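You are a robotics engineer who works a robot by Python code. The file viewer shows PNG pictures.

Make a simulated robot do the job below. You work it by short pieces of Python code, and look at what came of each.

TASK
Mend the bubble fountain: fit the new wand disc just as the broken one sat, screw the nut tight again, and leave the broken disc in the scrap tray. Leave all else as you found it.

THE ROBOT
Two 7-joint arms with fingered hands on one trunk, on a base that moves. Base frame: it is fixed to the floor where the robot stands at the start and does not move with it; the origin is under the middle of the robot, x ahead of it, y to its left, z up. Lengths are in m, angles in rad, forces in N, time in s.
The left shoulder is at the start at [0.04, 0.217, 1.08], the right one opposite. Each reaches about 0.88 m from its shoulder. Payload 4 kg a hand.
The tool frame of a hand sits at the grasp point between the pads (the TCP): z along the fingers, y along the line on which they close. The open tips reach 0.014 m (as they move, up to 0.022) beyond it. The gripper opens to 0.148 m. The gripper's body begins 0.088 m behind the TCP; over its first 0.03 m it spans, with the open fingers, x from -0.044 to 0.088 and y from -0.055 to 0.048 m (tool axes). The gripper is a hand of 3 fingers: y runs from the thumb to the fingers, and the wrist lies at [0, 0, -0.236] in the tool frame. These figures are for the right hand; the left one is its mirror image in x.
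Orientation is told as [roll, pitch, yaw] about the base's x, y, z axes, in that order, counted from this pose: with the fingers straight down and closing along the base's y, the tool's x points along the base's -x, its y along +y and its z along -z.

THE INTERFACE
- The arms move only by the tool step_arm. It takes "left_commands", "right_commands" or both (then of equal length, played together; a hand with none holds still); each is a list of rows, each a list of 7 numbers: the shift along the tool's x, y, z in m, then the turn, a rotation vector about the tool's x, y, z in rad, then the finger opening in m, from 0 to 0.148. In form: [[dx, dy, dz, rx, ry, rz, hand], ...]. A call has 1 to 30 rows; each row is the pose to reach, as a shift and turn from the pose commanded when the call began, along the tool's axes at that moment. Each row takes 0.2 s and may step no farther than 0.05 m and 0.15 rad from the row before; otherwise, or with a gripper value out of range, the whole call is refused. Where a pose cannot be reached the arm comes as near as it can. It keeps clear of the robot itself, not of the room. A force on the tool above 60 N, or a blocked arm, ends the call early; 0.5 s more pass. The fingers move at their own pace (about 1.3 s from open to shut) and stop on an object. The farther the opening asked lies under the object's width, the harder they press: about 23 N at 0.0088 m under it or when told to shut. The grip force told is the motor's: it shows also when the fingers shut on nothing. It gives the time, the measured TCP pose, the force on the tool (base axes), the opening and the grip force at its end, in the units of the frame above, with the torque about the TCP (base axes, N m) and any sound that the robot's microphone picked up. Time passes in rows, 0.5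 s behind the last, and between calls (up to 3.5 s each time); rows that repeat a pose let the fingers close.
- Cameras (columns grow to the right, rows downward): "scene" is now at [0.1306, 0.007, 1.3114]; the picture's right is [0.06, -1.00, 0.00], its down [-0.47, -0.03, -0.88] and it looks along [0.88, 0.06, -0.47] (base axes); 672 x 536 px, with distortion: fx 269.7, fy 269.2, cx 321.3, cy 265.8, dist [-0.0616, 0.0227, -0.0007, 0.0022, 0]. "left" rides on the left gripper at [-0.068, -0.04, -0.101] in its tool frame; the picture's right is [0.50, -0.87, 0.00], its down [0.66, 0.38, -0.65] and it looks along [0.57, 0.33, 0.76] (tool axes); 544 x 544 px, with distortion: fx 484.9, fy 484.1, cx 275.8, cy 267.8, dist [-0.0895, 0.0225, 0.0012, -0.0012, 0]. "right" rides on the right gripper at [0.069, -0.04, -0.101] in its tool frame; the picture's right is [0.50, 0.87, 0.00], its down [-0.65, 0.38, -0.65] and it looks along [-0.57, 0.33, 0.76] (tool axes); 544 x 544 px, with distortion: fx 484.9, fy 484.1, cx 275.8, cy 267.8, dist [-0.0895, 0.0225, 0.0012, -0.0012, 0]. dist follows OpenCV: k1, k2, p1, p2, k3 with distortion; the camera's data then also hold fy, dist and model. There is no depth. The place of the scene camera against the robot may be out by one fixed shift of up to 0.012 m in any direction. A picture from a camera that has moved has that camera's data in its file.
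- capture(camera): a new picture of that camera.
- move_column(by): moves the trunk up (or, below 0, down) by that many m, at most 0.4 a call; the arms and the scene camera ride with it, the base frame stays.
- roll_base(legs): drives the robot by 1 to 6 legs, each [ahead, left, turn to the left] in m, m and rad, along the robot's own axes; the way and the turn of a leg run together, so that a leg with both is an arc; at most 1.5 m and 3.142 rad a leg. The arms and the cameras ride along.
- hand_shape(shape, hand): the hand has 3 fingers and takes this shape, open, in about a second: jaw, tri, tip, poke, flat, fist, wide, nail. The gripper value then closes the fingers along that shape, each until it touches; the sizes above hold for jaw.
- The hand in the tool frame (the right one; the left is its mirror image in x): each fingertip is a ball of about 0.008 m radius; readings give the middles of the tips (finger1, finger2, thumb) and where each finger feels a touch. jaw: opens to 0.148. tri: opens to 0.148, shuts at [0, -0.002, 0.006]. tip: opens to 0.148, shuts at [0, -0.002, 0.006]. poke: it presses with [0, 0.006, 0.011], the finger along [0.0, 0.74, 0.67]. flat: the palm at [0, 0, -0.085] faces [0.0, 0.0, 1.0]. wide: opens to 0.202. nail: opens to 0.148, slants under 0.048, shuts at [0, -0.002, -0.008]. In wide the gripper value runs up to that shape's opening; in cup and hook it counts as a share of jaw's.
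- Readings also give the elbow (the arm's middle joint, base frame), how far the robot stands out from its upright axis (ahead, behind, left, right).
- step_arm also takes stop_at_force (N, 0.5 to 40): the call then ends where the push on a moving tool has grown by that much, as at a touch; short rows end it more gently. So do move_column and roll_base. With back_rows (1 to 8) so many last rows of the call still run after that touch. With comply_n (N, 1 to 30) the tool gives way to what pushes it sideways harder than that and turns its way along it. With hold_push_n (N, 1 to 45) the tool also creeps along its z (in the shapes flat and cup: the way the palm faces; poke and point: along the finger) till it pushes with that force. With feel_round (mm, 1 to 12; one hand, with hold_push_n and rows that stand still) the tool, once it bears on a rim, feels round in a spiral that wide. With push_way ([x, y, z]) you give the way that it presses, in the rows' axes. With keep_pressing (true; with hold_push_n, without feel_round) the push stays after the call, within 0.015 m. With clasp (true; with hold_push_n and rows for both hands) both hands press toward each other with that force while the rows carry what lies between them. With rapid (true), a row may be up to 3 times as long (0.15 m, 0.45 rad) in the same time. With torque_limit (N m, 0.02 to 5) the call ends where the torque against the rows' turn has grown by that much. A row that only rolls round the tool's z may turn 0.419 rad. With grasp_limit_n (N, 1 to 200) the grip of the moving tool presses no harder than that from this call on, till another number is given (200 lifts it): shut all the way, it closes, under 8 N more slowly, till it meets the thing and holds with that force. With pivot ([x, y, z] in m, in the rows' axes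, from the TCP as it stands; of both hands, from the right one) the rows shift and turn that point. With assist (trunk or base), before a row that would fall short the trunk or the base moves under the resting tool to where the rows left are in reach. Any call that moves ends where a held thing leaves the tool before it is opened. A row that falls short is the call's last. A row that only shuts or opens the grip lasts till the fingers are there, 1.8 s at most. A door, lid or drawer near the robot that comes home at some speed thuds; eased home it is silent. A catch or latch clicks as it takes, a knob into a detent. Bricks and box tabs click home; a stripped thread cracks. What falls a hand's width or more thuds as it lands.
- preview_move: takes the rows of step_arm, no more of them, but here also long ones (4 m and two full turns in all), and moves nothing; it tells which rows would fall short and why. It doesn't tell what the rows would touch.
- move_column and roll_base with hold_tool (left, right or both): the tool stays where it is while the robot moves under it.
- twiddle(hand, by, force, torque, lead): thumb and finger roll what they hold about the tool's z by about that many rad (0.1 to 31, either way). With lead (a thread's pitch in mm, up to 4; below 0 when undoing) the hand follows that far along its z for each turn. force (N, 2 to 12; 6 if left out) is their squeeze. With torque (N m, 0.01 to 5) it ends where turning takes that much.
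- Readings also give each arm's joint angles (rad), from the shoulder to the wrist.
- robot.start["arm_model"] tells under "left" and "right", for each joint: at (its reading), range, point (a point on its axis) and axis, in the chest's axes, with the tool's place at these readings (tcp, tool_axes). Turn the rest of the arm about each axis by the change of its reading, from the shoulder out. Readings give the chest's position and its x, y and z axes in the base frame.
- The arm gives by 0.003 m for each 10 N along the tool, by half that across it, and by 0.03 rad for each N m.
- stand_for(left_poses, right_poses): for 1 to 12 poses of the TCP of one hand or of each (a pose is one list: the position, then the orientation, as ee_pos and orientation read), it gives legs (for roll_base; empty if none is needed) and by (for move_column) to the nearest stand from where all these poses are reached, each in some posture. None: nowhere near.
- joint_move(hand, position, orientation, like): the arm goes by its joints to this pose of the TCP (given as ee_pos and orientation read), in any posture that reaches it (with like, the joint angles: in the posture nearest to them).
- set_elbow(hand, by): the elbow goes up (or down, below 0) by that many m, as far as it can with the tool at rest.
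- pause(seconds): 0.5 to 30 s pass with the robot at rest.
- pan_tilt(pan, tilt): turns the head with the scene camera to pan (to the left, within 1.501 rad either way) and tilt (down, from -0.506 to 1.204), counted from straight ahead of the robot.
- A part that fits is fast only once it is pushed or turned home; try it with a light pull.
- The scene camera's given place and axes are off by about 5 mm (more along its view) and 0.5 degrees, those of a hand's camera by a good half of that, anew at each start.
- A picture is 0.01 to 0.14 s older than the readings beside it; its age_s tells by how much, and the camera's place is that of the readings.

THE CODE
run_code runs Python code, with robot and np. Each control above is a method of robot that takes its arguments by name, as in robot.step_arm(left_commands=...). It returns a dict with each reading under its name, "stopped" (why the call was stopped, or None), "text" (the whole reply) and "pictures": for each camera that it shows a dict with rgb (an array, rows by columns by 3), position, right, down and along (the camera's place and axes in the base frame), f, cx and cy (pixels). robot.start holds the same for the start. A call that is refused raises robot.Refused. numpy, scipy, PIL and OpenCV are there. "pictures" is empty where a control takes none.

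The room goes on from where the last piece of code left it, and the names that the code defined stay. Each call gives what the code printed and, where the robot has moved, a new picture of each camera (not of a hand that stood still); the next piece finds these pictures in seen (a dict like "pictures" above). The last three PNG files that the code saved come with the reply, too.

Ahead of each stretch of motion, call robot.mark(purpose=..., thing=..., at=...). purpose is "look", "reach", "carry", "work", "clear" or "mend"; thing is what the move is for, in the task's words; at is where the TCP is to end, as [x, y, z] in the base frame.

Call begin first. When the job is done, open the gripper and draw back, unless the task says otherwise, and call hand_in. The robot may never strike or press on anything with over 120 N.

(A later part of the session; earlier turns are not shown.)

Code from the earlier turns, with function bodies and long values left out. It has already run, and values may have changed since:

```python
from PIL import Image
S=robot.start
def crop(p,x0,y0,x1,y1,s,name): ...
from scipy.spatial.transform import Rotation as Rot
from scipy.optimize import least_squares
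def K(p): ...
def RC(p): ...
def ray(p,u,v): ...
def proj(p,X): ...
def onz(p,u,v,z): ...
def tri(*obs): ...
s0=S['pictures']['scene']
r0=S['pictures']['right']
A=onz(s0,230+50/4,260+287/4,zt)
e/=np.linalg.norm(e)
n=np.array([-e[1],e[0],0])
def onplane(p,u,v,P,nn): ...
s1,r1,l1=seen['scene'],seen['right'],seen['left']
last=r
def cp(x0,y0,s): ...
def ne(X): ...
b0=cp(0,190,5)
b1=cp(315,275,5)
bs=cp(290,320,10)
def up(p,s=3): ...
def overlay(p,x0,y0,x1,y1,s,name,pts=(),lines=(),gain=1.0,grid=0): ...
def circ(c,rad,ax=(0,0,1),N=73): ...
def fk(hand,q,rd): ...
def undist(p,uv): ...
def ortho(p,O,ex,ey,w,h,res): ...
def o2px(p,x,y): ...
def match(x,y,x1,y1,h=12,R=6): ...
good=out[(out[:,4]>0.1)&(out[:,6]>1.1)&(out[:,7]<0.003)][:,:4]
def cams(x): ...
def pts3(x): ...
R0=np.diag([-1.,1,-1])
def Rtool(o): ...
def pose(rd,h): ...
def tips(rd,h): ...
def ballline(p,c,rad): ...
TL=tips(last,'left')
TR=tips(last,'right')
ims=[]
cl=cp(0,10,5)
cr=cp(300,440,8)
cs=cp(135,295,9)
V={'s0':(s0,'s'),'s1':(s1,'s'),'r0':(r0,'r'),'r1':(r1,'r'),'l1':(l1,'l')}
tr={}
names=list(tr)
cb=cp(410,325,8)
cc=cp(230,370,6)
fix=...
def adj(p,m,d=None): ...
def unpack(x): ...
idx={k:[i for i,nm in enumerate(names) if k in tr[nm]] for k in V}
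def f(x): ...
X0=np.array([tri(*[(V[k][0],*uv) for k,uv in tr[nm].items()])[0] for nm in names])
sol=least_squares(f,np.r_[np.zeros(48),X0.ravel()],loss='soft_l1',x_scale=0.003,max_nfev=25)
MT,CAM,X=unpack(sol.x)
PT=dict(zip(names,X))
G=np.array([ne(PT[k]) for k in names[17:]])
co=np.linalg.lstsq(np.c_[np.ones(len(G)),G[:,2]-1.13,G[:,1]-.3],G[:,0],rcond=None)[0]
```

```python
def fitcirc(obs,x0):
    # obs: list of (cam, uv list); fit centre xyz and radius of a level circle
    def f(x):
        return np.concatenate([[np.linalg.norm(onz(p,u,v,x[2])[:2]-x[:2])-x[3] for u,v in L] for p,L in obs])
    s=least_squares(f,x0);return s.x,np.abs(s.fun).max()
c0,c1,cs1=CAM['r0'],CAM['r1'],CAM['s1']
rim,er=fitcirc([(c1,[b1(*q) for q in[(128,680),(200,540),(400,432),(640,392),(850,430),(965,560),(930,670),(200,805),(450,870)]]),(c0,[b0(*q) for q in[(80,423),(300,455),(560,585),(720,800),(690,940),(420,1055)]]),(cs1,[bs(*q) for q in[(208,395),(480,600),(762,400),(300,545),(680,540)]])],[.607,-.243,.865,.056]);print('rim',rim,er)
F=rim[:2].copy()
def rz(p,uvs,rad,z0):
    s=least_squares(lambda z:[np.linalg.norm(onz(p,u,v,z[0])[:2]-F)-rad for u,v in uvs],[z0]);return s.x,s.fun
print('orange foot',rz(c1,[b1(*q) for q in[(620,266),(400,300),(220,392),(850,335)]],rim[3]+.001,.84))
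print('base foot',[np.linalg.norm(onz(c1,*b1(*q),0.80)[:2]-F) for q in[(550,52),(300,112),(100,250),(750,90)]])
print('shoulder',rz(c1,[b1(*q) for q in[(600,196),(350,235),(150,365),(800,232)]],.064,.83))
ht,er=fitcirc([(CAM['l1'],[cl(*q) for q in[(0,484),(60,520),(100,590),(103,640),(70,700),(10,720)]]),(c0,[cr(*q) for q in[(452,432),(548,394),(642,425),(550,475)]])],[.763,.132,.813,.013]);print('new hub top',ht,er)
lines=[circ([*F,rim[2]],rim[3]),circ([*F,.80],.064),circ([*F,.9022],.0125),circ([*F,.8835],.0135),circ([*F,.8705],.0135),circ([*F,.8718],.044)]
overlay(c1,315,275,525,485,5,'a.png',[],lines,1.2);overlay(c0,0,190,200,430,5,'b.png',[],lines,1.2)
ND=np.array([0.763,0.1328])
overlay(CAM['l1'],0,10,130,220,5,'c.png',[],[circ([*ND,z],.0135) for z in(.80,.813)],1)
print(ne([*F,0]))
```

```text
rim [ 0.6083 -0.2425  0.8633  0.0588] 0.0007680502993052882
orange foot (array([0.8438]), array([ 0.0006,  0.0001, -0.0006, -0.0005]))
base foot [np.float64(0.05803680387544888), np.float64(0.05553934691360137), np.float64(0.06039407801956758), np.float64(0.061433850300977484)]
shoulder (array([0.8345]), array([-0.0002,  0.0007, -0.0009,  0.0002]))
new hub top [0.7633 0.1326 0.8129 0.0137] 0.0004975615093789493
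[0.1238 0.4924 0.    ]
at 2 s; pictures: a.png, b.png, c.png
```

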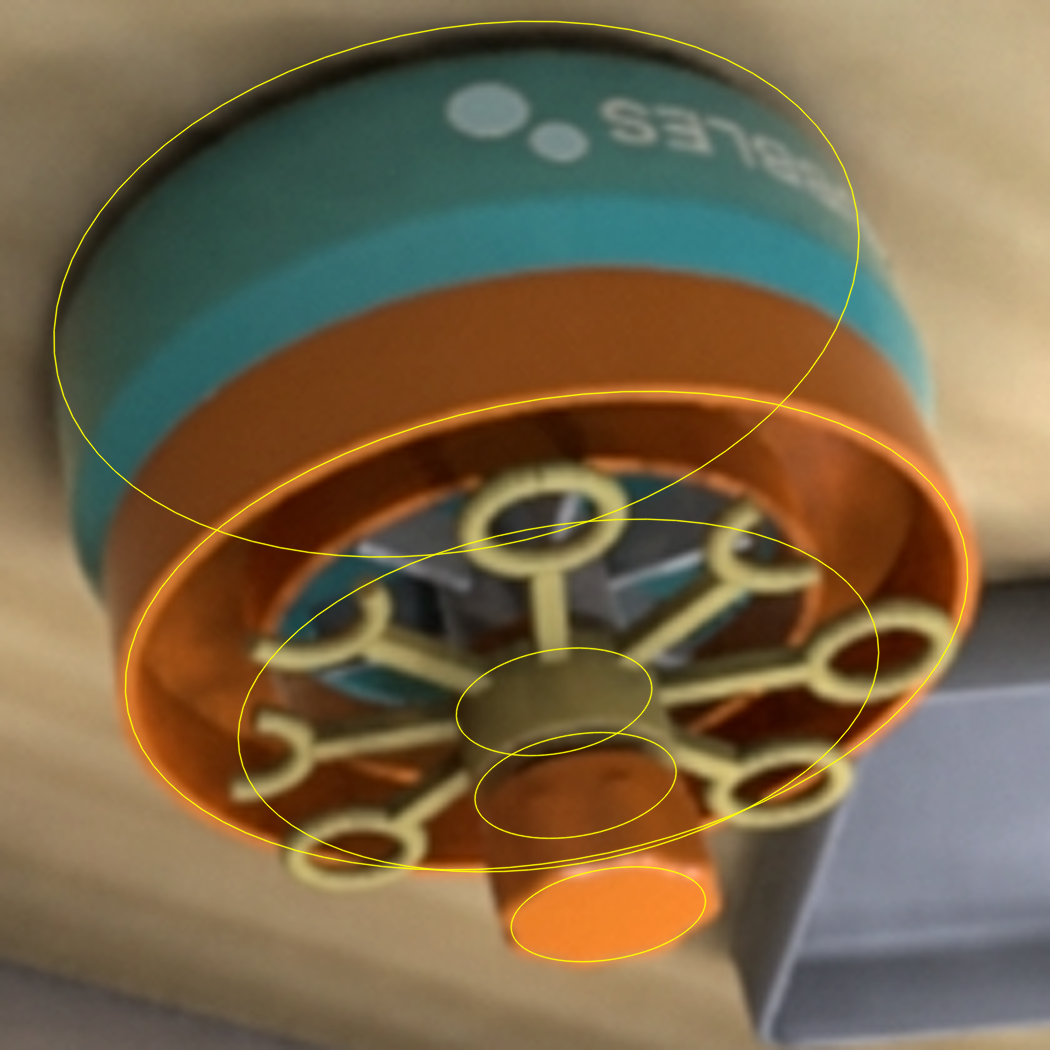

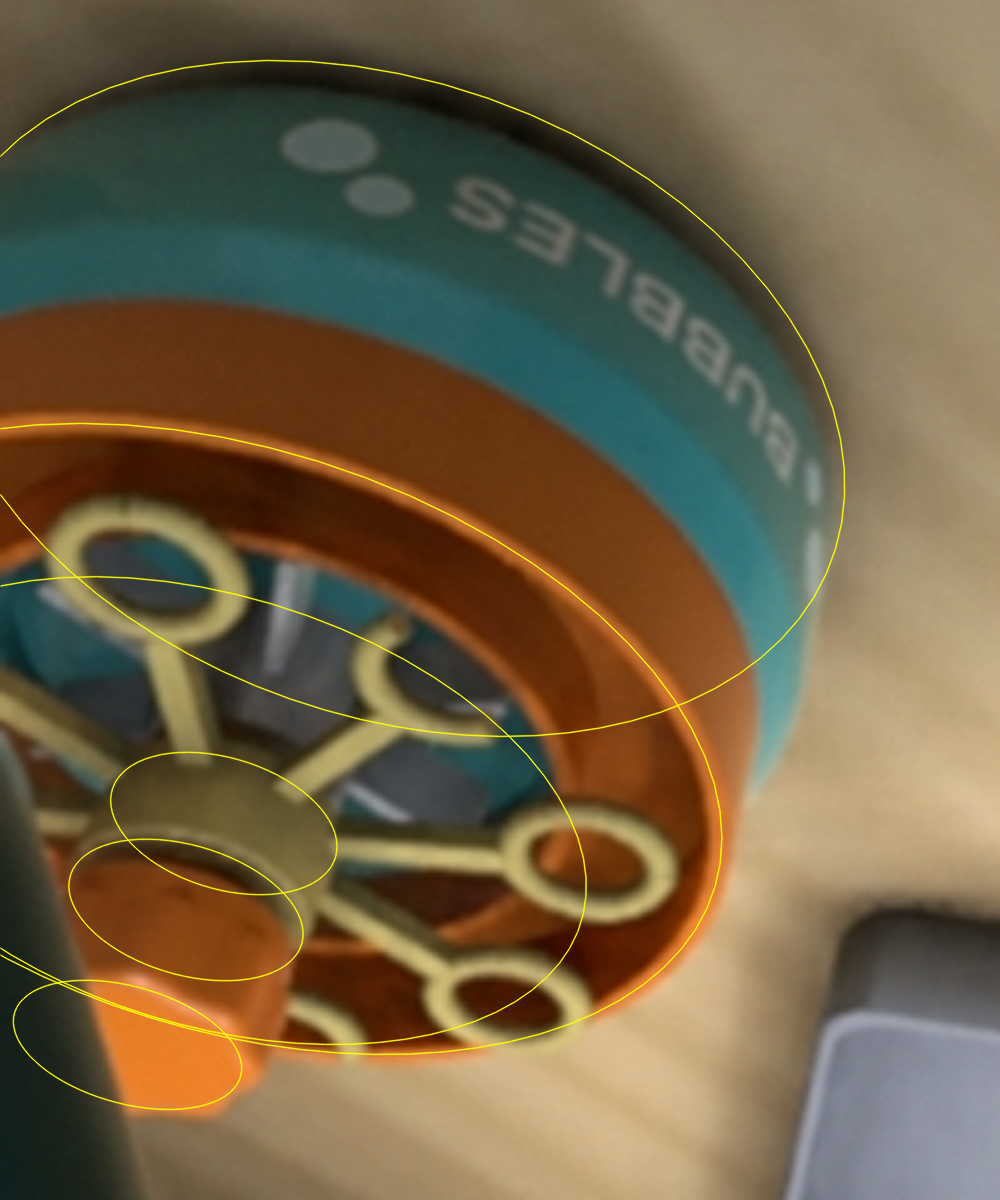

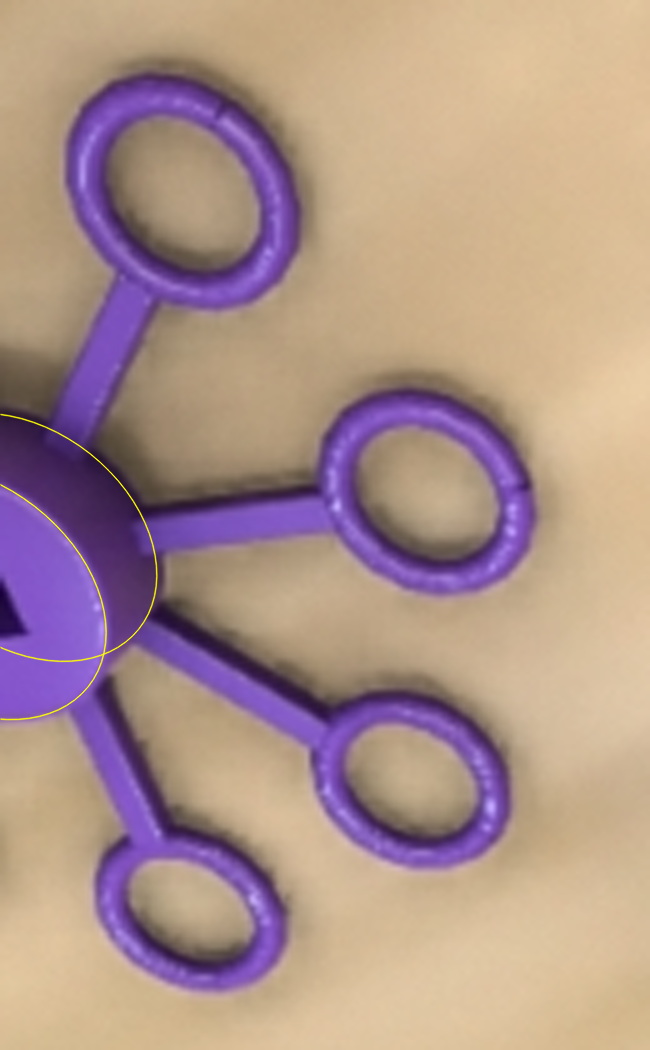

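```python
from scipy.spatial.transform import Slerp
from scipy.interpolate import PchipInterpolator
H=np.arctan2(n[1],n[0]);Z=np.array([0,0,1.])
def W(nn,ee,z): return np.array([A[0],A[1],0])+n*nn+e*ee+Z*z
def RT(yaw_deg,tilt_deg=0):
    # yaw from the table normal; tilt leans the wrist back toward the robot
    return Rot.from_rotvec(e*np.radians(tilt_deg)).as_matrix()@Rtool([0,0,H+np.radians(yaw_deg)])
print('tool z at 16 deg',RT(30,16)[:,2]@n)
def shelfgap(p,R_):
    w=ne(p-0.236*R_[:,2]);g=np.hypot(max(0.112-w[0],0),max(1.108-w[2],w[2]-1.13,0))-0.049
    k=ne(p-0.18*R_[:,2]);g2=np.hypot(max(0.112-k[0],0),max(1.108-k[2],k[2]-1.13,0))-0.035
    return min(g,g2)
def path(start,wps,N,ease=True):
    # start and wps: (p,R,grip[,share of time]); smooth through the waypoints
    P=[start]+list(wps);R_0=start[1]
    rv=[np.zeros(3)]
    for w in P[1:]: rv.append(Rot.from_matrix(w[1]@R_0.T).as_rotvec())
    Y=np.array([np.r_[w[0],v,w[2]] for w,v in zip(P,rv)])
    if len(P[-1])>3: t=np.r_[0,[w[3] for w in P[1:]]]
    else:
        d=np.maximum(np.linalg.norm(np.diff(Y[:,:3],axis=0),axis=1)/.04,np.linalg.norm(np.diff(Y[:,3:6],axis=0),axis=1)/.14)+1e-3
        t=np.r_[0,np.cumsum(d)]/d.sum()
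    u=np.arange(1,N+1)/N
    if ease: u=0.55*u+0.45*(1-np.cos(np.pi*u))/2
    Yi=PchipInterpolator(t,Y)(u)
    return [(y[:3],Rot.from_rotvec(y[3:6]).as_matrix()@R_0,float(y[6])) for y in Yi]
def rows(start,poses):
    p0,R_0=start[:2]
    return [[*map(float,R_0.T@(p-p0)),*map(float,Rot.from_matrix(R_0.T@R_).as_rotvec()),float(np.clip(g,0,.148))] for p,R_,g in poses]
def check(start,poses):
    Q=[start]+poses
    return 'step %.3f turn %.3f shelf gap %.3f (end %.3f)'%(max(np.linalg.norm(a[0]-b[0]) for a,b in zip(Q,Q[1:])),max(Rot.from_matrix(a[1].T@b[1]).magnitude() for a,b in zip(Q,Q[1:])),min(shelfgap(p,R_) for p,R_,g in poses),shelfgap(*poses[-1][:2]))
def cur(h,g=None):
    p,R_=pose(last,h);return (p,R_,last[h+'_width'] if g is None else g)
def show(r,hs=('left','right')):
    global last
    last={**last,**r}
    print('t',r.get('time'),'stopped',r['stopped'])
    for h in hs:
        if h+'_ee_pos' in r:
            p,R_=pose(last,h);print(h,'ne',ne(p),'ori',r[h+'_orientation'],'F',r[h+'_contact_force'],'T',r[h+'_torque'],'w',r[h+'_width'],'gf',r[h+'_grasp_force'],'gap %.3f'%shelfgap(p,R_),'\n   q',r[h+'_joint angles'],'elbow',ne(np.array(r[h+'_elbow'])))
    known=('time','robot x','stands','chest','head','trunk')
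    for ln in r['text'].split('\n'):
        if not(ln.startswith(known) or any(ln.startswith(h+'_'+k) for h in('left','right') for k in('ee_pos','orientation','contact_force','torque','width','grasp_force','shape','fingertips','joint','elbow'))): print('  >',ln)
F0=np.array([*F,0]);nF,eF,_=ne(F0)
RG=RT(30,16)
sR=cur('right',.148);sL=cur('left',.148)
pR=path(sR,[(W(0.06,eF+.05,0.958),RT(22,12),.148),(W(nF-.008,eF,0.925),RG,.148)],16)
pL=path(sL,[(W(0.025,0.225,0.936),RT(50),.13),(W(0.02,0.26,0.935),RT(105),.10)],16)
print(check(sR,pR),check(sL,pL))
pv=robot.preview_move(left_commands=rows(sL,pL),right_commands=rows(sR,pR));print(pv['text'])
pv=robot.preview_move(right_commands=rows(sR,pR+[(W(nF-.008,eF,0.8477),RG,.148),(W(0.042,eF,0.85),RG,.148),(W(0.05,eF,0.9),RT(30),.148)]));print(pv['text'])
# lowest fingertips against the fountain on the way
tp=np.array(last['right_fingertips'])
for p,R_,g in pR[6:]:
    T_=p+tp@R_.T;print([(round(np.linalg.norm(t[:2]-F),3),round(t[2],3)) for t in T_.tolist() for t in [np.array(t)]])
```

```text
tool z at 16 deg 0.27563735581699916
step 0.019 turn 0.049 shelf gap 0.012 (end 0.012) step 0.008 turn 0.143 shelf gap 0.007 (end 0.052)
every row is in reach
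left fingertips at the last pose, as now bent (base frame): [[0.567, 0.088, 0.931], [0.549, -0.052, 0.931], [0.68, 0.003, 0.931]]
right fingertips at the last pose, as now bent (base frame): [[0.528, -0.21, 0.899], [0.664, -0.189, 0.933], [0.611, -0.32, 0.933]]
every row is in reach
right fingertips at the last pose, as now bent (base frame): [[0.462, -0.183, 0.896], [0.603, -0.164, 0.896], [0.55, -0.295, 0.896]]
[(np.float64(0.189), np.float64(0.941)), (np.float64(0.053), np.float64(0.96)), (np.float64(0.191), np.float64(0.956))]
[(np.float64(0.176), np.float64(0.939)), (np.float64(0.036), np.float64(0.961)), (np.float64(0.171), np.float64(0.957))]
[(np.float64(0.163), np.float64(0.938)), (np.float64(0.023), np.float64(0.962)), (np.float64(0.151), np.float64(0.958))]
[(np.float64(0.149), np.float64(0.936)), (np.float64(0.02), np.float64(0.963)), (np.float64(0.133), np.float64(0.959))]
[(np.float64(0.137), np.float64(0.933)), (np.float64(0.027), np.float64(0.962)), (np.float64(0.117), np.float64(0.958))]
[(np.float64(0.124), np.float64(0.926)), (np.float64(0.039), np.float64(0.957)), (np.float64(0.104), np.float64(0.954))]
[(np.float64(0.112), np.float64(0.918)), (np.float64(0.051), np.float64(0.95)), (np.float64(0.093), np.float64(0.948))]
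[(np.float64(0.102), np.float64(0.91)), (np.float64(0.062), np.float64(0.943)), (np.float64(0.086), np.float64(0.942))]
[(np.float64(0.093), np.float64(0.903)), (np.float64(0.071), np.float64(0.936)), (np.float64(0.081), np.float64(0.936))]
[(np.float64(0.086), np.float64(0.897)), (np.float64(0.079), np.float64(0.931)), (np.float64(0.079), np.float64(0.931))]
at 2 s; pictures: scene
```

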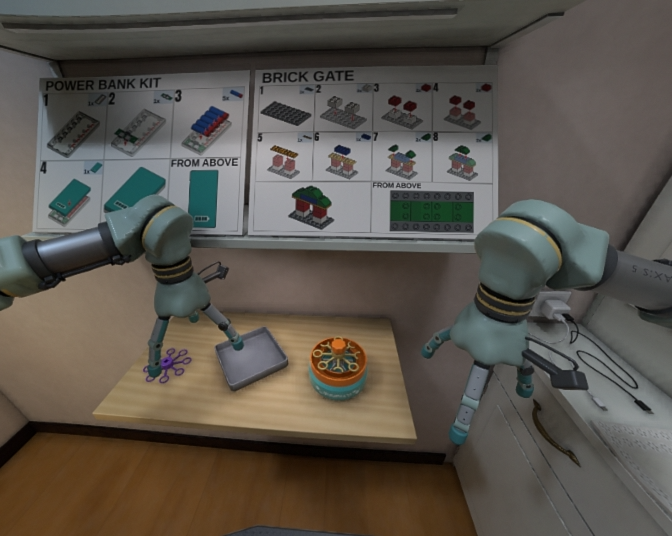

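```python
tgt=W(nF-.009,eF,0.895)
robot.mark(purpose="reach",thing="bubble fountain",at=list(map(float,tgt)))
r=robot.hand_shape(shape='tip',hand='right');show(r,('right',))
sR=cur('right',.148);sL=cur('left',.148)
pR=path(sR,[(W(0.06,eF+.05,0.955),RT(22,12),.148),(W(nF-.013,eF+.002,0.928),RG,.148),(tgt,RG,.148)],16)
pL=path(sL,[(W(0.025,0.225,0.936),RT(50),.148),(W(0.02,0.25,0.935),RT(105),.148)],16)
print(check(sR,pR),check(sL,pL))
r=robot.step_arm(left_commands=rows(sL,pL),right_commands=rows(sR,pR));show(r)
```

```text
t 2.9 stopped None
right ne [-0.0123  0.6901  0.9555] ori [0.0, 0.001, -0.384] F [0.7, 0.0, -0.2] T [-0.01, 0.02, -0.02] w 0.1479 gf 0.2 gap 0.089 
   q [1.672, 0.775, -1.302, 2.098, -2.176, 2.304, 2.091] elbow [-0.1015  0.9451  1.1154]
step 0.024 turn 0.055 shelf gap 0.013 (end 0.013) step 0.008 turn 0.143 shelf gap 0.008 (end 0.052)
t 7.4 stopped None
left ne [0.0189 0.2515 0.9377] ori [-0.001, -0.002, 1.445] F [0.0, -0.3, -0.3] T [0.02, -0.01, 0.02] w 0.148 gf 0.1 gap 0.054 
   q [1.63, 0.86, -1.326, 1.995, -2.251, 2.292, 0.579] elbow [-0.1205  0.0211  1.1026]
right ne [0.1139 0.4914 0.896 ] ori [-0.145, -0.24, 0.154] F [-0.5, -1.1, 1.0] T [0.02, 0.03, -0.01] w 0.1479 gf 0.1 gap 0.014 
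   q [1.628, 0.23, -1.504, 1.684, -2.433, 1.967, 1.848] elbow [-0.0165  0.7677  1.1007]
  > left joints allow a turn about the tool's z of: [3.665, -2.793]
  > right joints allow a turn about the tool's z of: [1.396, -5.061]
at 7 s; pictures: scene, right, left
```

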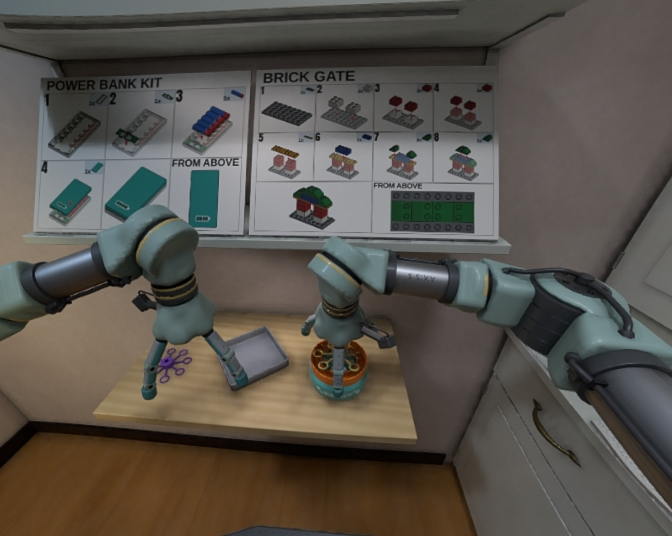

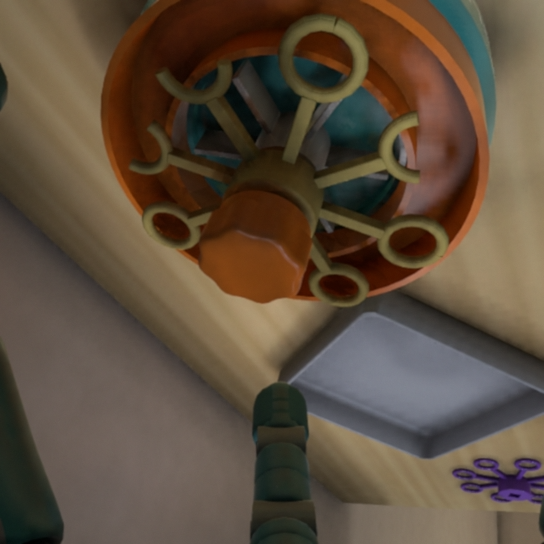

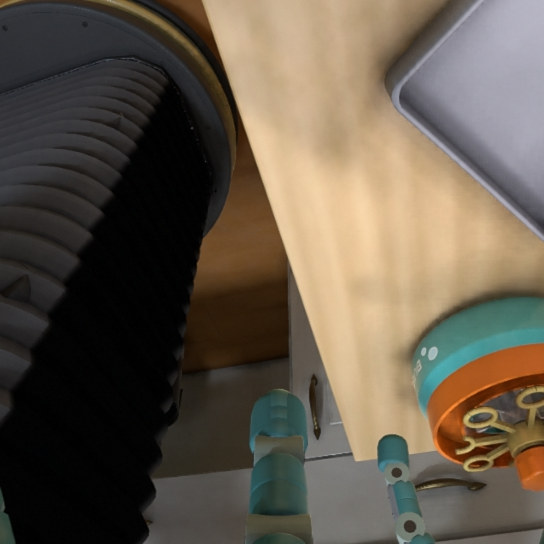

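```python
def cal(p,k): return adj(p,MT[k])
r2,l2,s2=seen['right'],seen['left'],seen['scene'];rd2=dict(last)
def model(Fc): return [circ([*Fc,.8633],.0588),circ([*Fc,.9022],.0132),circ([*Fc,.883],.014),circ([*Fc,.8718],.044)]
overlay(cal(r2,'r'),80,0,520,330,2,'a.png',[],model(F),1.5)
overlay(cal(l2,'l'),364,280,544,544,4,'b.png',tips(last,'right'),model(F),1.0)
crop(r2,180,130,340,320,6,'c.png')
```

```text
at 7 s; pictures: a.png, b.png, c.png
```

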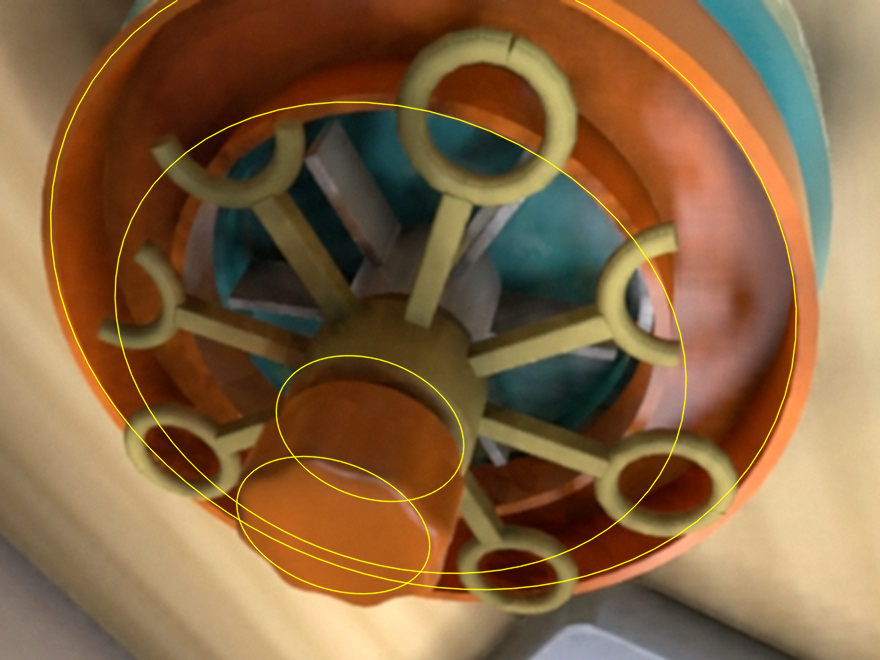

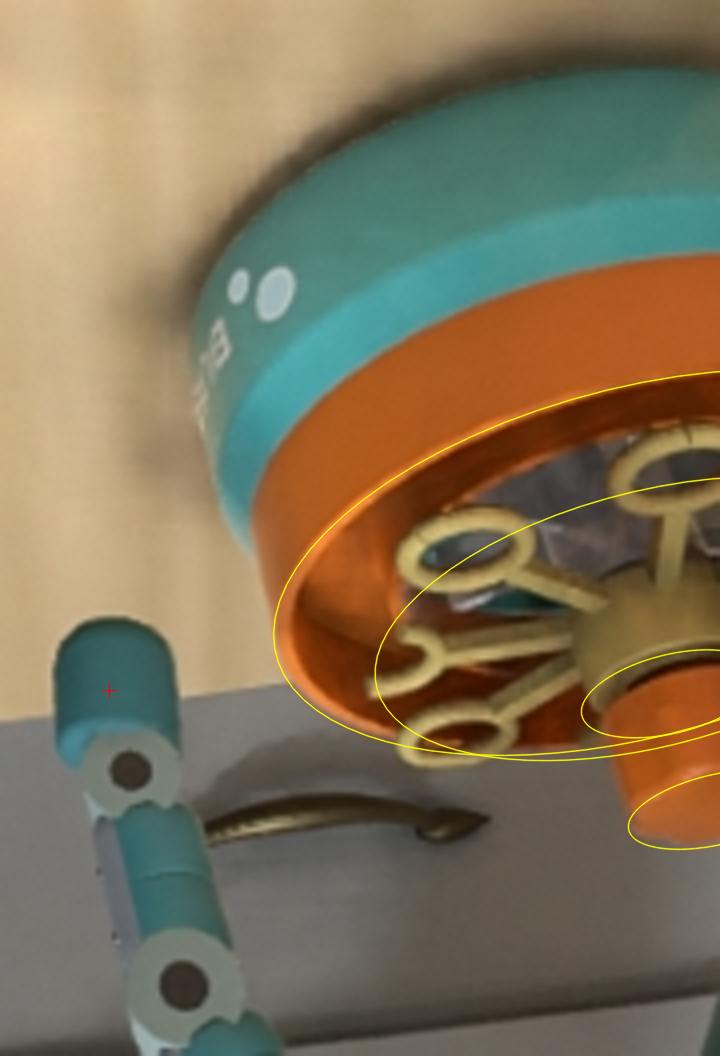

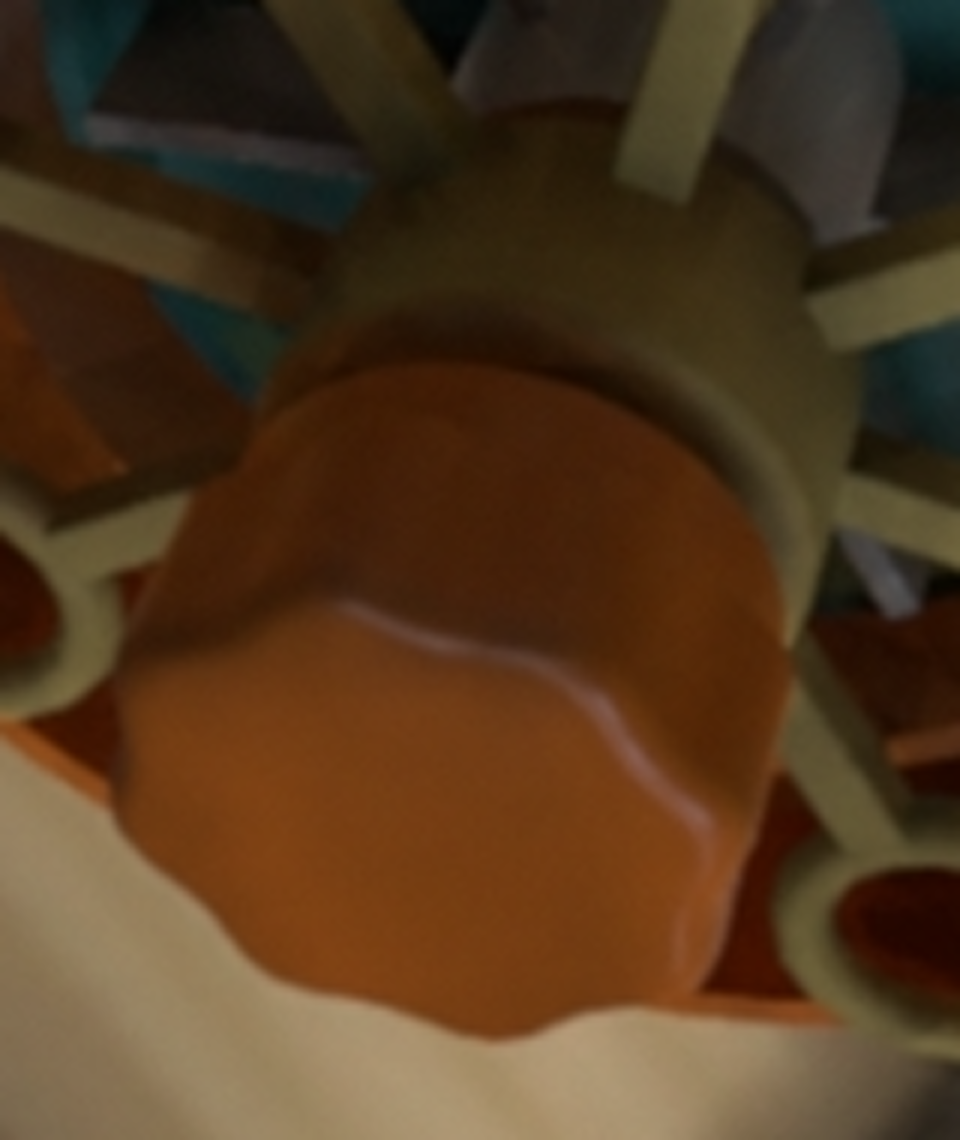

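```python
tgt=W(nF-.008,eF-.0005,0.848)
robot.mark(purpose="reach",thing="bubble fountain",at=list(map(float,tgt)))
sR=cur('right',.148)
pR=path(sR,[(tgt,RG,.148)],5)+[(tgt,RG,.134),(tgt,RG,.112)]
print(check(sR,pR))
r=robot.step_arm(right_commands=rows(sR,pR),grasp_limit_n=14);show(r,('right',));print(r['right_fingertips'])
T_=tips(last,'right');print([(np.linalg.norm(t[:2]-F),t[2]) for t in T_])
```

```text
step 0.012 turn 0.001 shelf gap 0.014 (end 0.021)
t 10.5 stopped None
right ne [0.116  0.4953 0.8475] ori [-0.142, -0.238, 0.153] F [0.1, -1.1, 0.4] T [0.09, 0.13, 0.0] w 0.1229 gf 14.3 gap 0.020 
   q [1.539, 0.237, -1.538, 1.686, -2.489, 1.904, 1.883] elbow [-0.02    0.7666  1.0706]
  > left_mean force: [0.18, 0.07, -0.08]
  > right_mean force: [-0.03, 0.0, 0.11]
  > right_touch: [[0.0541, 0.0316, 0.0084], [-0.0534, 0.0318, 0.0031], [-0.0003, -0.0625, -0.0068]]
  > right joints allow a turn about the tool's z of: [1.396, -5.236]
[[0.058, 0.0333, 0.0065], [-0.0576, 0.034, 0.0071], [-0.0008, -0.0658, 0.0068]]
[(np.float64(0.07039198867367363), np.float64(0.8229928749799841)), (np.float64(0.06100691735331063), np.float64(0.8495731786459135)), (np.float64(0.06515063139418342), np.float64(0.8501965355025175))]
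at 10 s; pictures: scene, right
```

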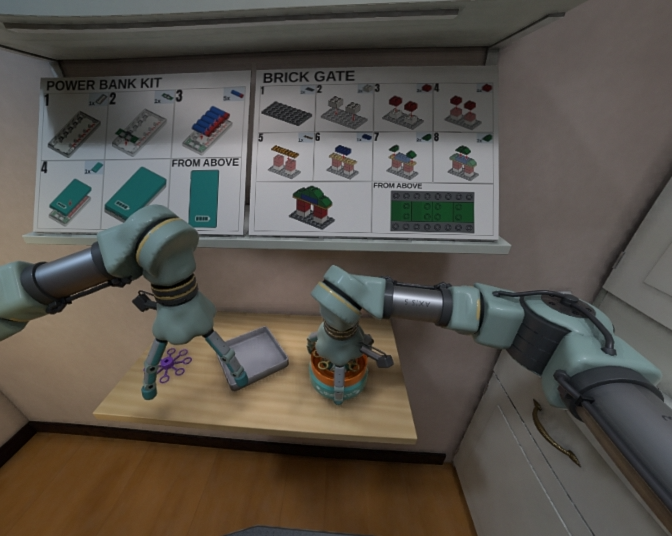

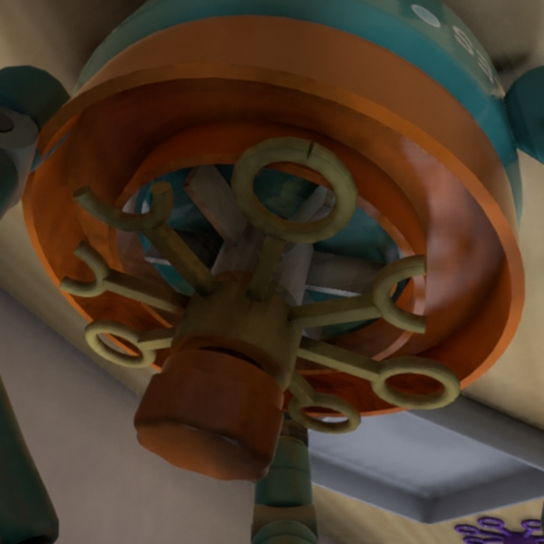

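```python
sR=cur('right',.112);p0,Rr,_=sR
tgt=p0-n*0.075
robot.mark(purpose="carry",thing="bubble fountain",at=list(map(float,tgt)))
pR=path(sR,[(p0+Z*.004-n*.003,Rr,.112,.2),(tgt+Z*.004+n*.003,Rr,.112,.8),(tgt,Rr,.112,1)],10)
print(check(sR,pR))
r=robot.step_arm(right_commands=rows(sR,pR),stop_at_force=18);show(r,('right',));print(r['right_fingertips'])
l3=robot.capture(camera='left')['pictures']['left'];Image.fromarray(l3['rgb']).save('a.png')
```

```text
step 0.019 turn 0.000 shelf gap 0.020 (end 0.090)
t 14.5 stopped None
right ne [0.0429 0.4938 0.8488] ori [-0.144, -0.242, 0.154] F [-0.8, 0.0, -4.8] T [-0.02, 0.06, 0.03] w 0.1215 gf 13.7 gap 0.089 
   q [1.543, 0.255, -1.545, 1.969, -2.538, 2.011, 2.084] elbow [-0.0172  0.7757  1.0712]
  > right_touch: [[0.0526, 0.033, 0.0076], [-0.0541, 0.0328, 0.0048], [0.0016, -0.0618, -0.0065]]
  > right joints allow a turn about the tool's z of: [1.222, -5.585]
[[0.0573, 0.0349, 0.0066], [-0.0576, 0.034, 0.0071], [-0.0008, -0.0658, 0.0068]]
at 14 s; pictures: scene, right, a.png
```

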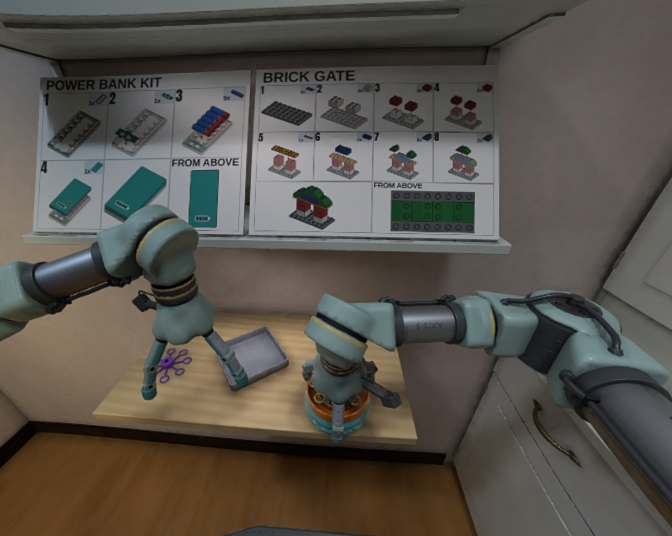

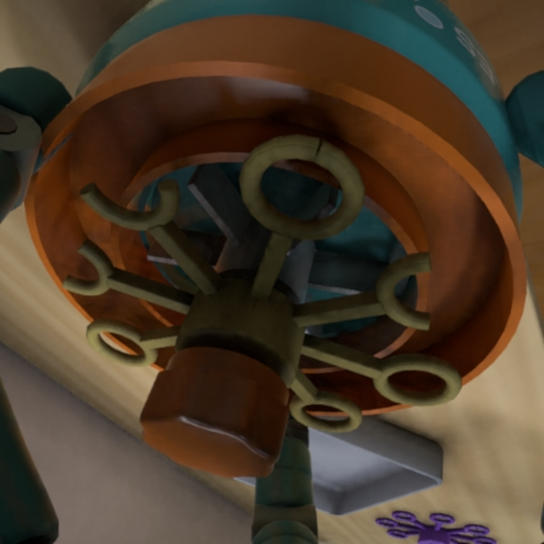

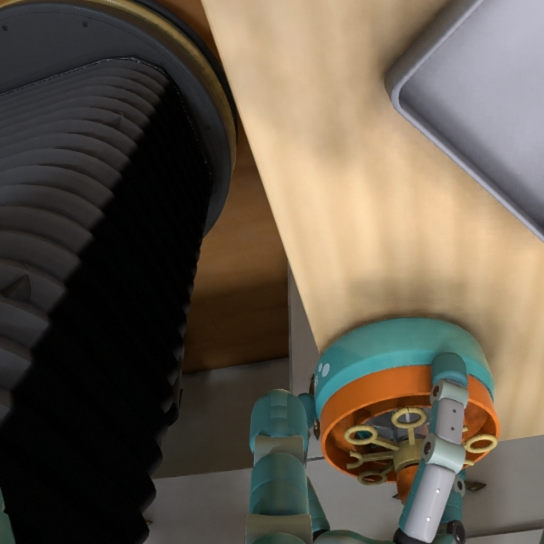

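```python
sR=cur('right',.112);p0,Rr,_=sR
F1=F-n[:2]*0.075
robot.mark(purpose="carry",thing="bubble fountain",at=list(map(float,p0-Z*.0025)))
r=robot.step_arm(right_commands=rows(sR,[(p0-Z*.0025,Rr,.112),(p0-Z*.0025,Rr,.148)]));show(r,('right',))
sR=cur('right',.148);p0,Rr,_=sR
tgt=np.r_[F1,0.903]
robot.mark(purpose="reach",thing="nut",at=list(map(float,tgt)))
pR=path(sR,[(p0+Z*.025+n*.001,RT(30,11),.148,.3),(np.r_[F1,0.902],RT(30,2),.14,.7),(tgt,RT(30),.10,1)],7)+[(tgt,RT(30),.046)]
print(check(sR,pR))
r=robot.step_arm(right_commands=rows(sR,pR));show(r,('right',));print(r['right_fingertips'])
l3=robot.capture(camera='left')['pictures']['left'];overlay(cal(l3,'l'),290,300,530,544,4,'a.png',tips(last,'right'),model(F1))
```

```text
t 16.0 stopped None
right ne [0.0403 0.4938 0.8441] ori [-0.144, -0.242, 0.154] F [0.1, -0.7, 0.0] T [0.01, 0.02, 0.03] w 0.1464 gf 0.0 gap 0.093 
   q [1.536, 0.255, -1.55, 1.97, -2.545, 2.005, 2.087] elbow [-0.0179  0.7738  1.0664]
  > right joints allow a turn about the tool's z of: [1.222, -5.585]
step 0.018 turn 0.080 shelf gap 0.015 (end 0.015)
t 19.7 stopped None
right ne [0.0519 0.4918 0.9036] ori [0.005, 0.0, 0.14] F [-0.9, -0.2, 0.5] T [-0.02, -0.03, 0.0] w 0.0464 gf 0.0 gap 0.011 
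   q [1.63, 0.225, -1.454, 1.663, -2.213, 2.089, 1.782] elbow [-0.0186  0.7655  1.108 ]
  > right joints allow a turn about the tool's z of: [1.571, -4.887]
[[0.0255, 0.0147, 0.0058], [-0.0251, 0.0153, 0.0064], [0.0002, -0.0302, 0.0061]]
at 20 s; pictures: scene, right, a.png
```

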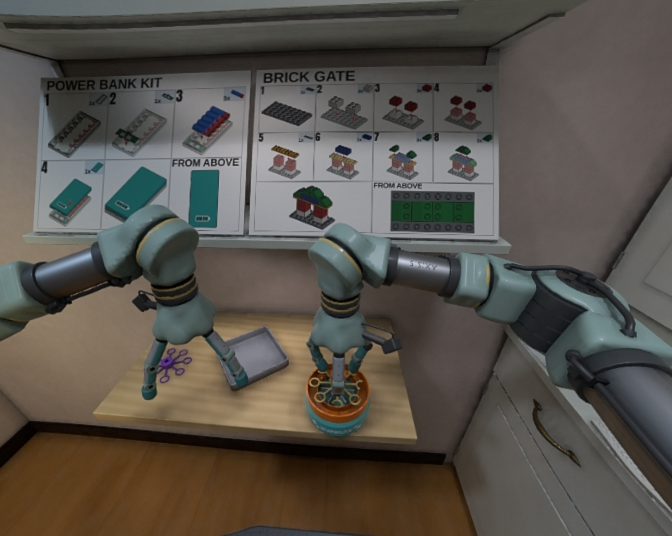

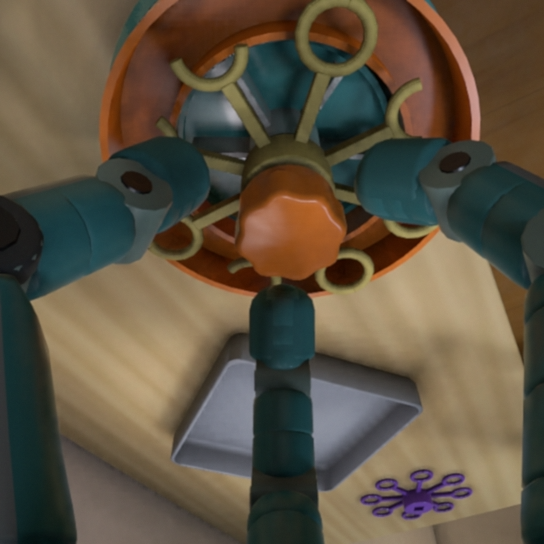

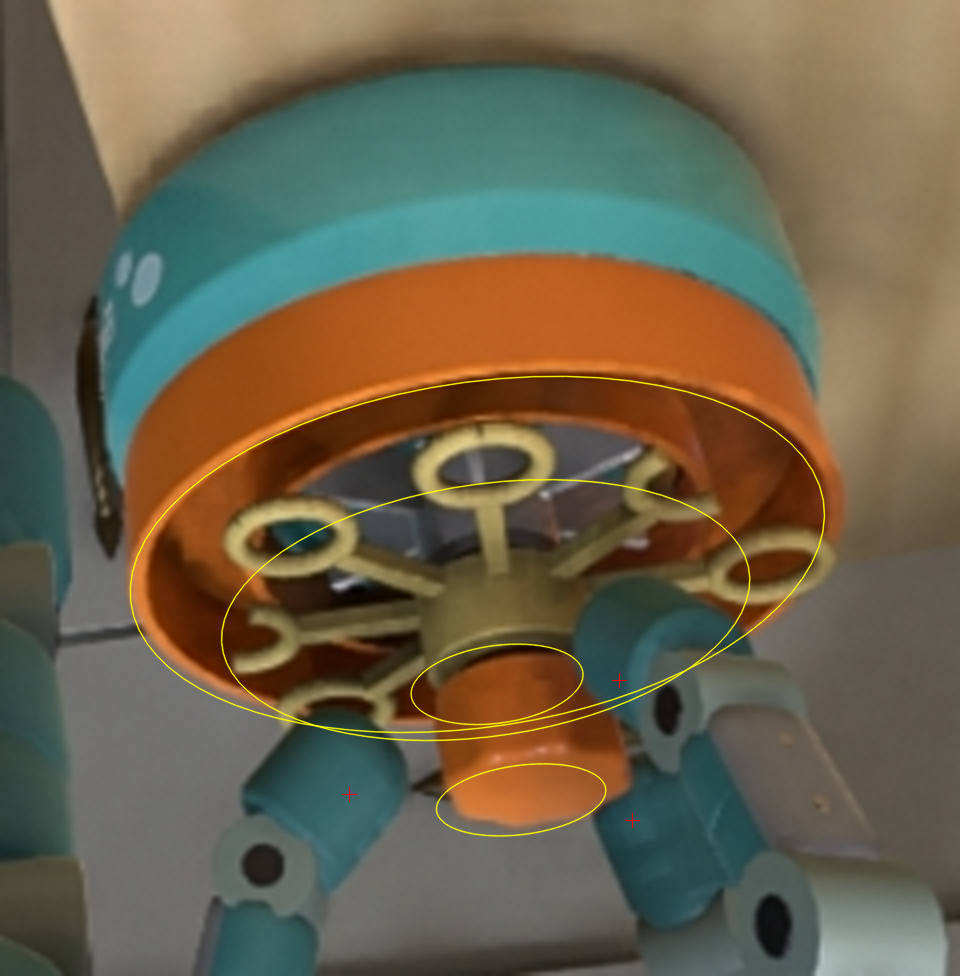

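```python
r3=seen['right'];rd3=dict(last)
def toolcam(p,rd,h):
    pp,R_=pose(rd,h);q=dict(p);Rc=R_.T@RC(p);q.update(position=R_.T@(np.array(p['position'])-pp),right=Rc[:,0],down=Rc[:,1],along=Rc[:,2]);return q
for p,rd in((r0,S),(r2,rd2),(r3,rd3)):
    q=toolcam(p,rd,'right');print(q['position'],q['right'],q['along'])
for p,rd in((S['pictures']['left'],S),(l2,rd2)):
    q=toolcam(p,rd,'left');print(q['position'],q['right'],q['along'])
pr=np.array([PT[k][:2] for k in('n0','n1','n2','n3','n6','n7')]);s_=least_squares(lambda x:np.linalg.norm(pr-x[:2],axis=1)-x[2],[.763,.13,.044]);print('ring circle',s_.x)
crop(r3,90,0,490,380,3,'a.png')
```

```text
[ 0.0678 -0.0401 -0.1018] [0.5017 0.8651 0.0004] [-0.567   0.3285  0.7553]
[ 0.0683 -0.0412 -0.1019] [ 0.4989  0.8667 -0.001 ] [-0.5681  0.3279  0.7548]
[ 0.0704 -0.039  -0.1013] [ 0.5     0.866  -0.0007] [-0.5623  0.3253  0.7602]
[-0.0676 -0.0388 -0.1024] [ 0.4996 -0.8663  0.0026] [0.5649 0.3281 0.7572]
[-0.0686 -0.0404 -0.0997] [ 0.4998 -0.8661  0.0005] [0.5671 0.3277 0.7556]
ring circle [0.7632 0.1328 0.0442]
at 20 s; pictures: a.png
```

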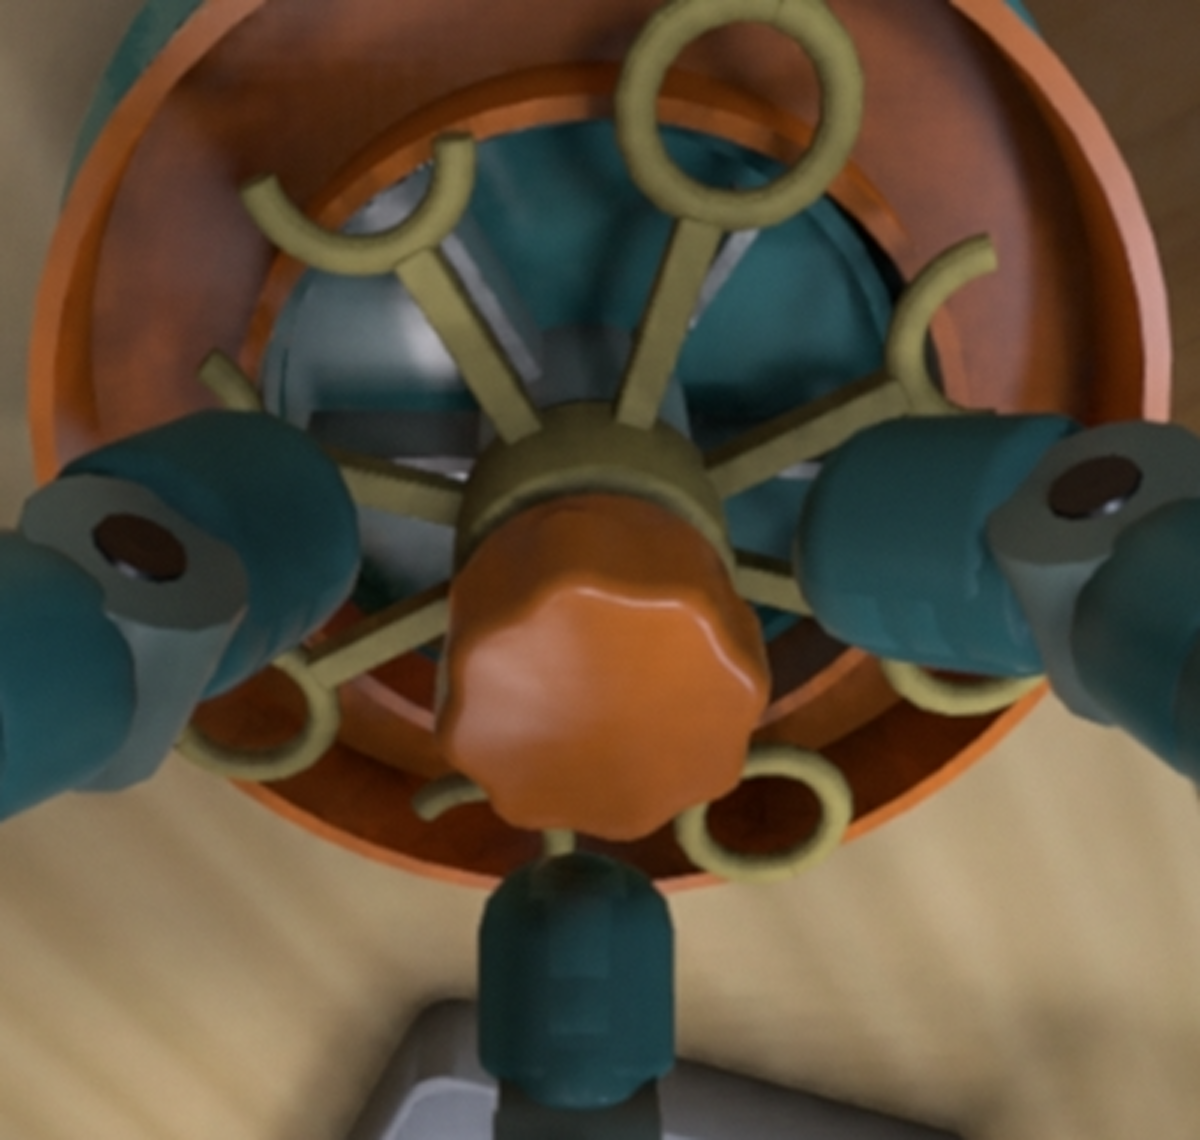

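```python
def nomcam(h,base):
    sx=1 if h=='right' else -1
    az=np.array([-sx*np.cos(np.pi/6),.5,0]);el=np.arccos(0.7568)
    al=az*np.sin(el)+Z*np.cos(el);rt=np.array([.5,sx*np.cos(np.pi/6),0]);dn=np.cross(al,rt)
    q=dict(base);q.update(position=np.array([sx*.0688,-.0397,-.1013]),right=rt,down=dn,along=al);return q
TC={'right':adj(nomcam('right',r3),MT['r']),'left':adj(nomcam('left',l2),MT['l'])}
def tipsT(w):
    rr=w/2+.007;return np.array([[rr*np.cos(a),rr*np.sin(a),.006] for a in np.radians([30,150,270])])
print(proj(TC['right'],tipsT(.0464)),proj(TC['right'],tipsT(.15))[1])
def fitdisc(cam,obs,x0,extra=None):
    # obs: (k,u,v) ring centres; level disc in the frame of cam; x=(x,y,z,phase)
    def f(x):
        P=np.array([[x[0]+.0442*np.cos(x[3]+k*np.pi/4),x[1]+.0442*np.sin(x[3]+k*np.pi/4),x[2]] for k,u,v in obs])
        return (proj(cam,P)-np.array([o[1:] for o in obs])).ravel()
    s=least_squares(f,x0);return s.x,np.abs(s.fun).max()
c3=cp(90,0,3)
obs=[(0,*c3(740,105)),(3,*c3(765,815)),(5,*c3(252,712)),(7,*c3(358,155))]
d,er=fitdisc(TC['right'],obs,[0,0,.03,-0.3]);print(d,np.degrees(d[3]),er)
for z in(0,.001,.002): print('nut top',onz(TC['right'],*c3(604,712),z))
L=[circ([d[0],d[1],d[2]-.0112],.014),circ([d[0],d[1],d[2]-.0304],.014),circ([d[0],d[1],d[2]+.0085],.0588)]+[circ([d[0]+.0442*np.cos(d[3]+k*np.pi/4),d[1]+.0442*np.sin(d[3]+k*np.pi/4),d[2]],.0085) for k in range(8)]
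L+=[ballline(TC['right'],t,.008) for t in tipsT(.0464)]
q=dict(TC['right']);q['rgb']=r3['rgb'];overlay(q,90,0,490,380,3,'a.png',[[0,0,0]],L,1.2)
```

```text
[[381.8961 183.3426]
 [277.6882 309.2156]
 [174.5729 183.2543]] [277.0713 403.5003]
[ 0.0028  0.0021  0.0315 -0.2514] -14.405545543969815 2.123300831871461
nut top [0.0039 0.0015 0.    ]
nut top [0.0032 0.002  0.001 ]
nut top [0.0026 0.0024 0.002 ]
at 20 s; pictures: a.png
```

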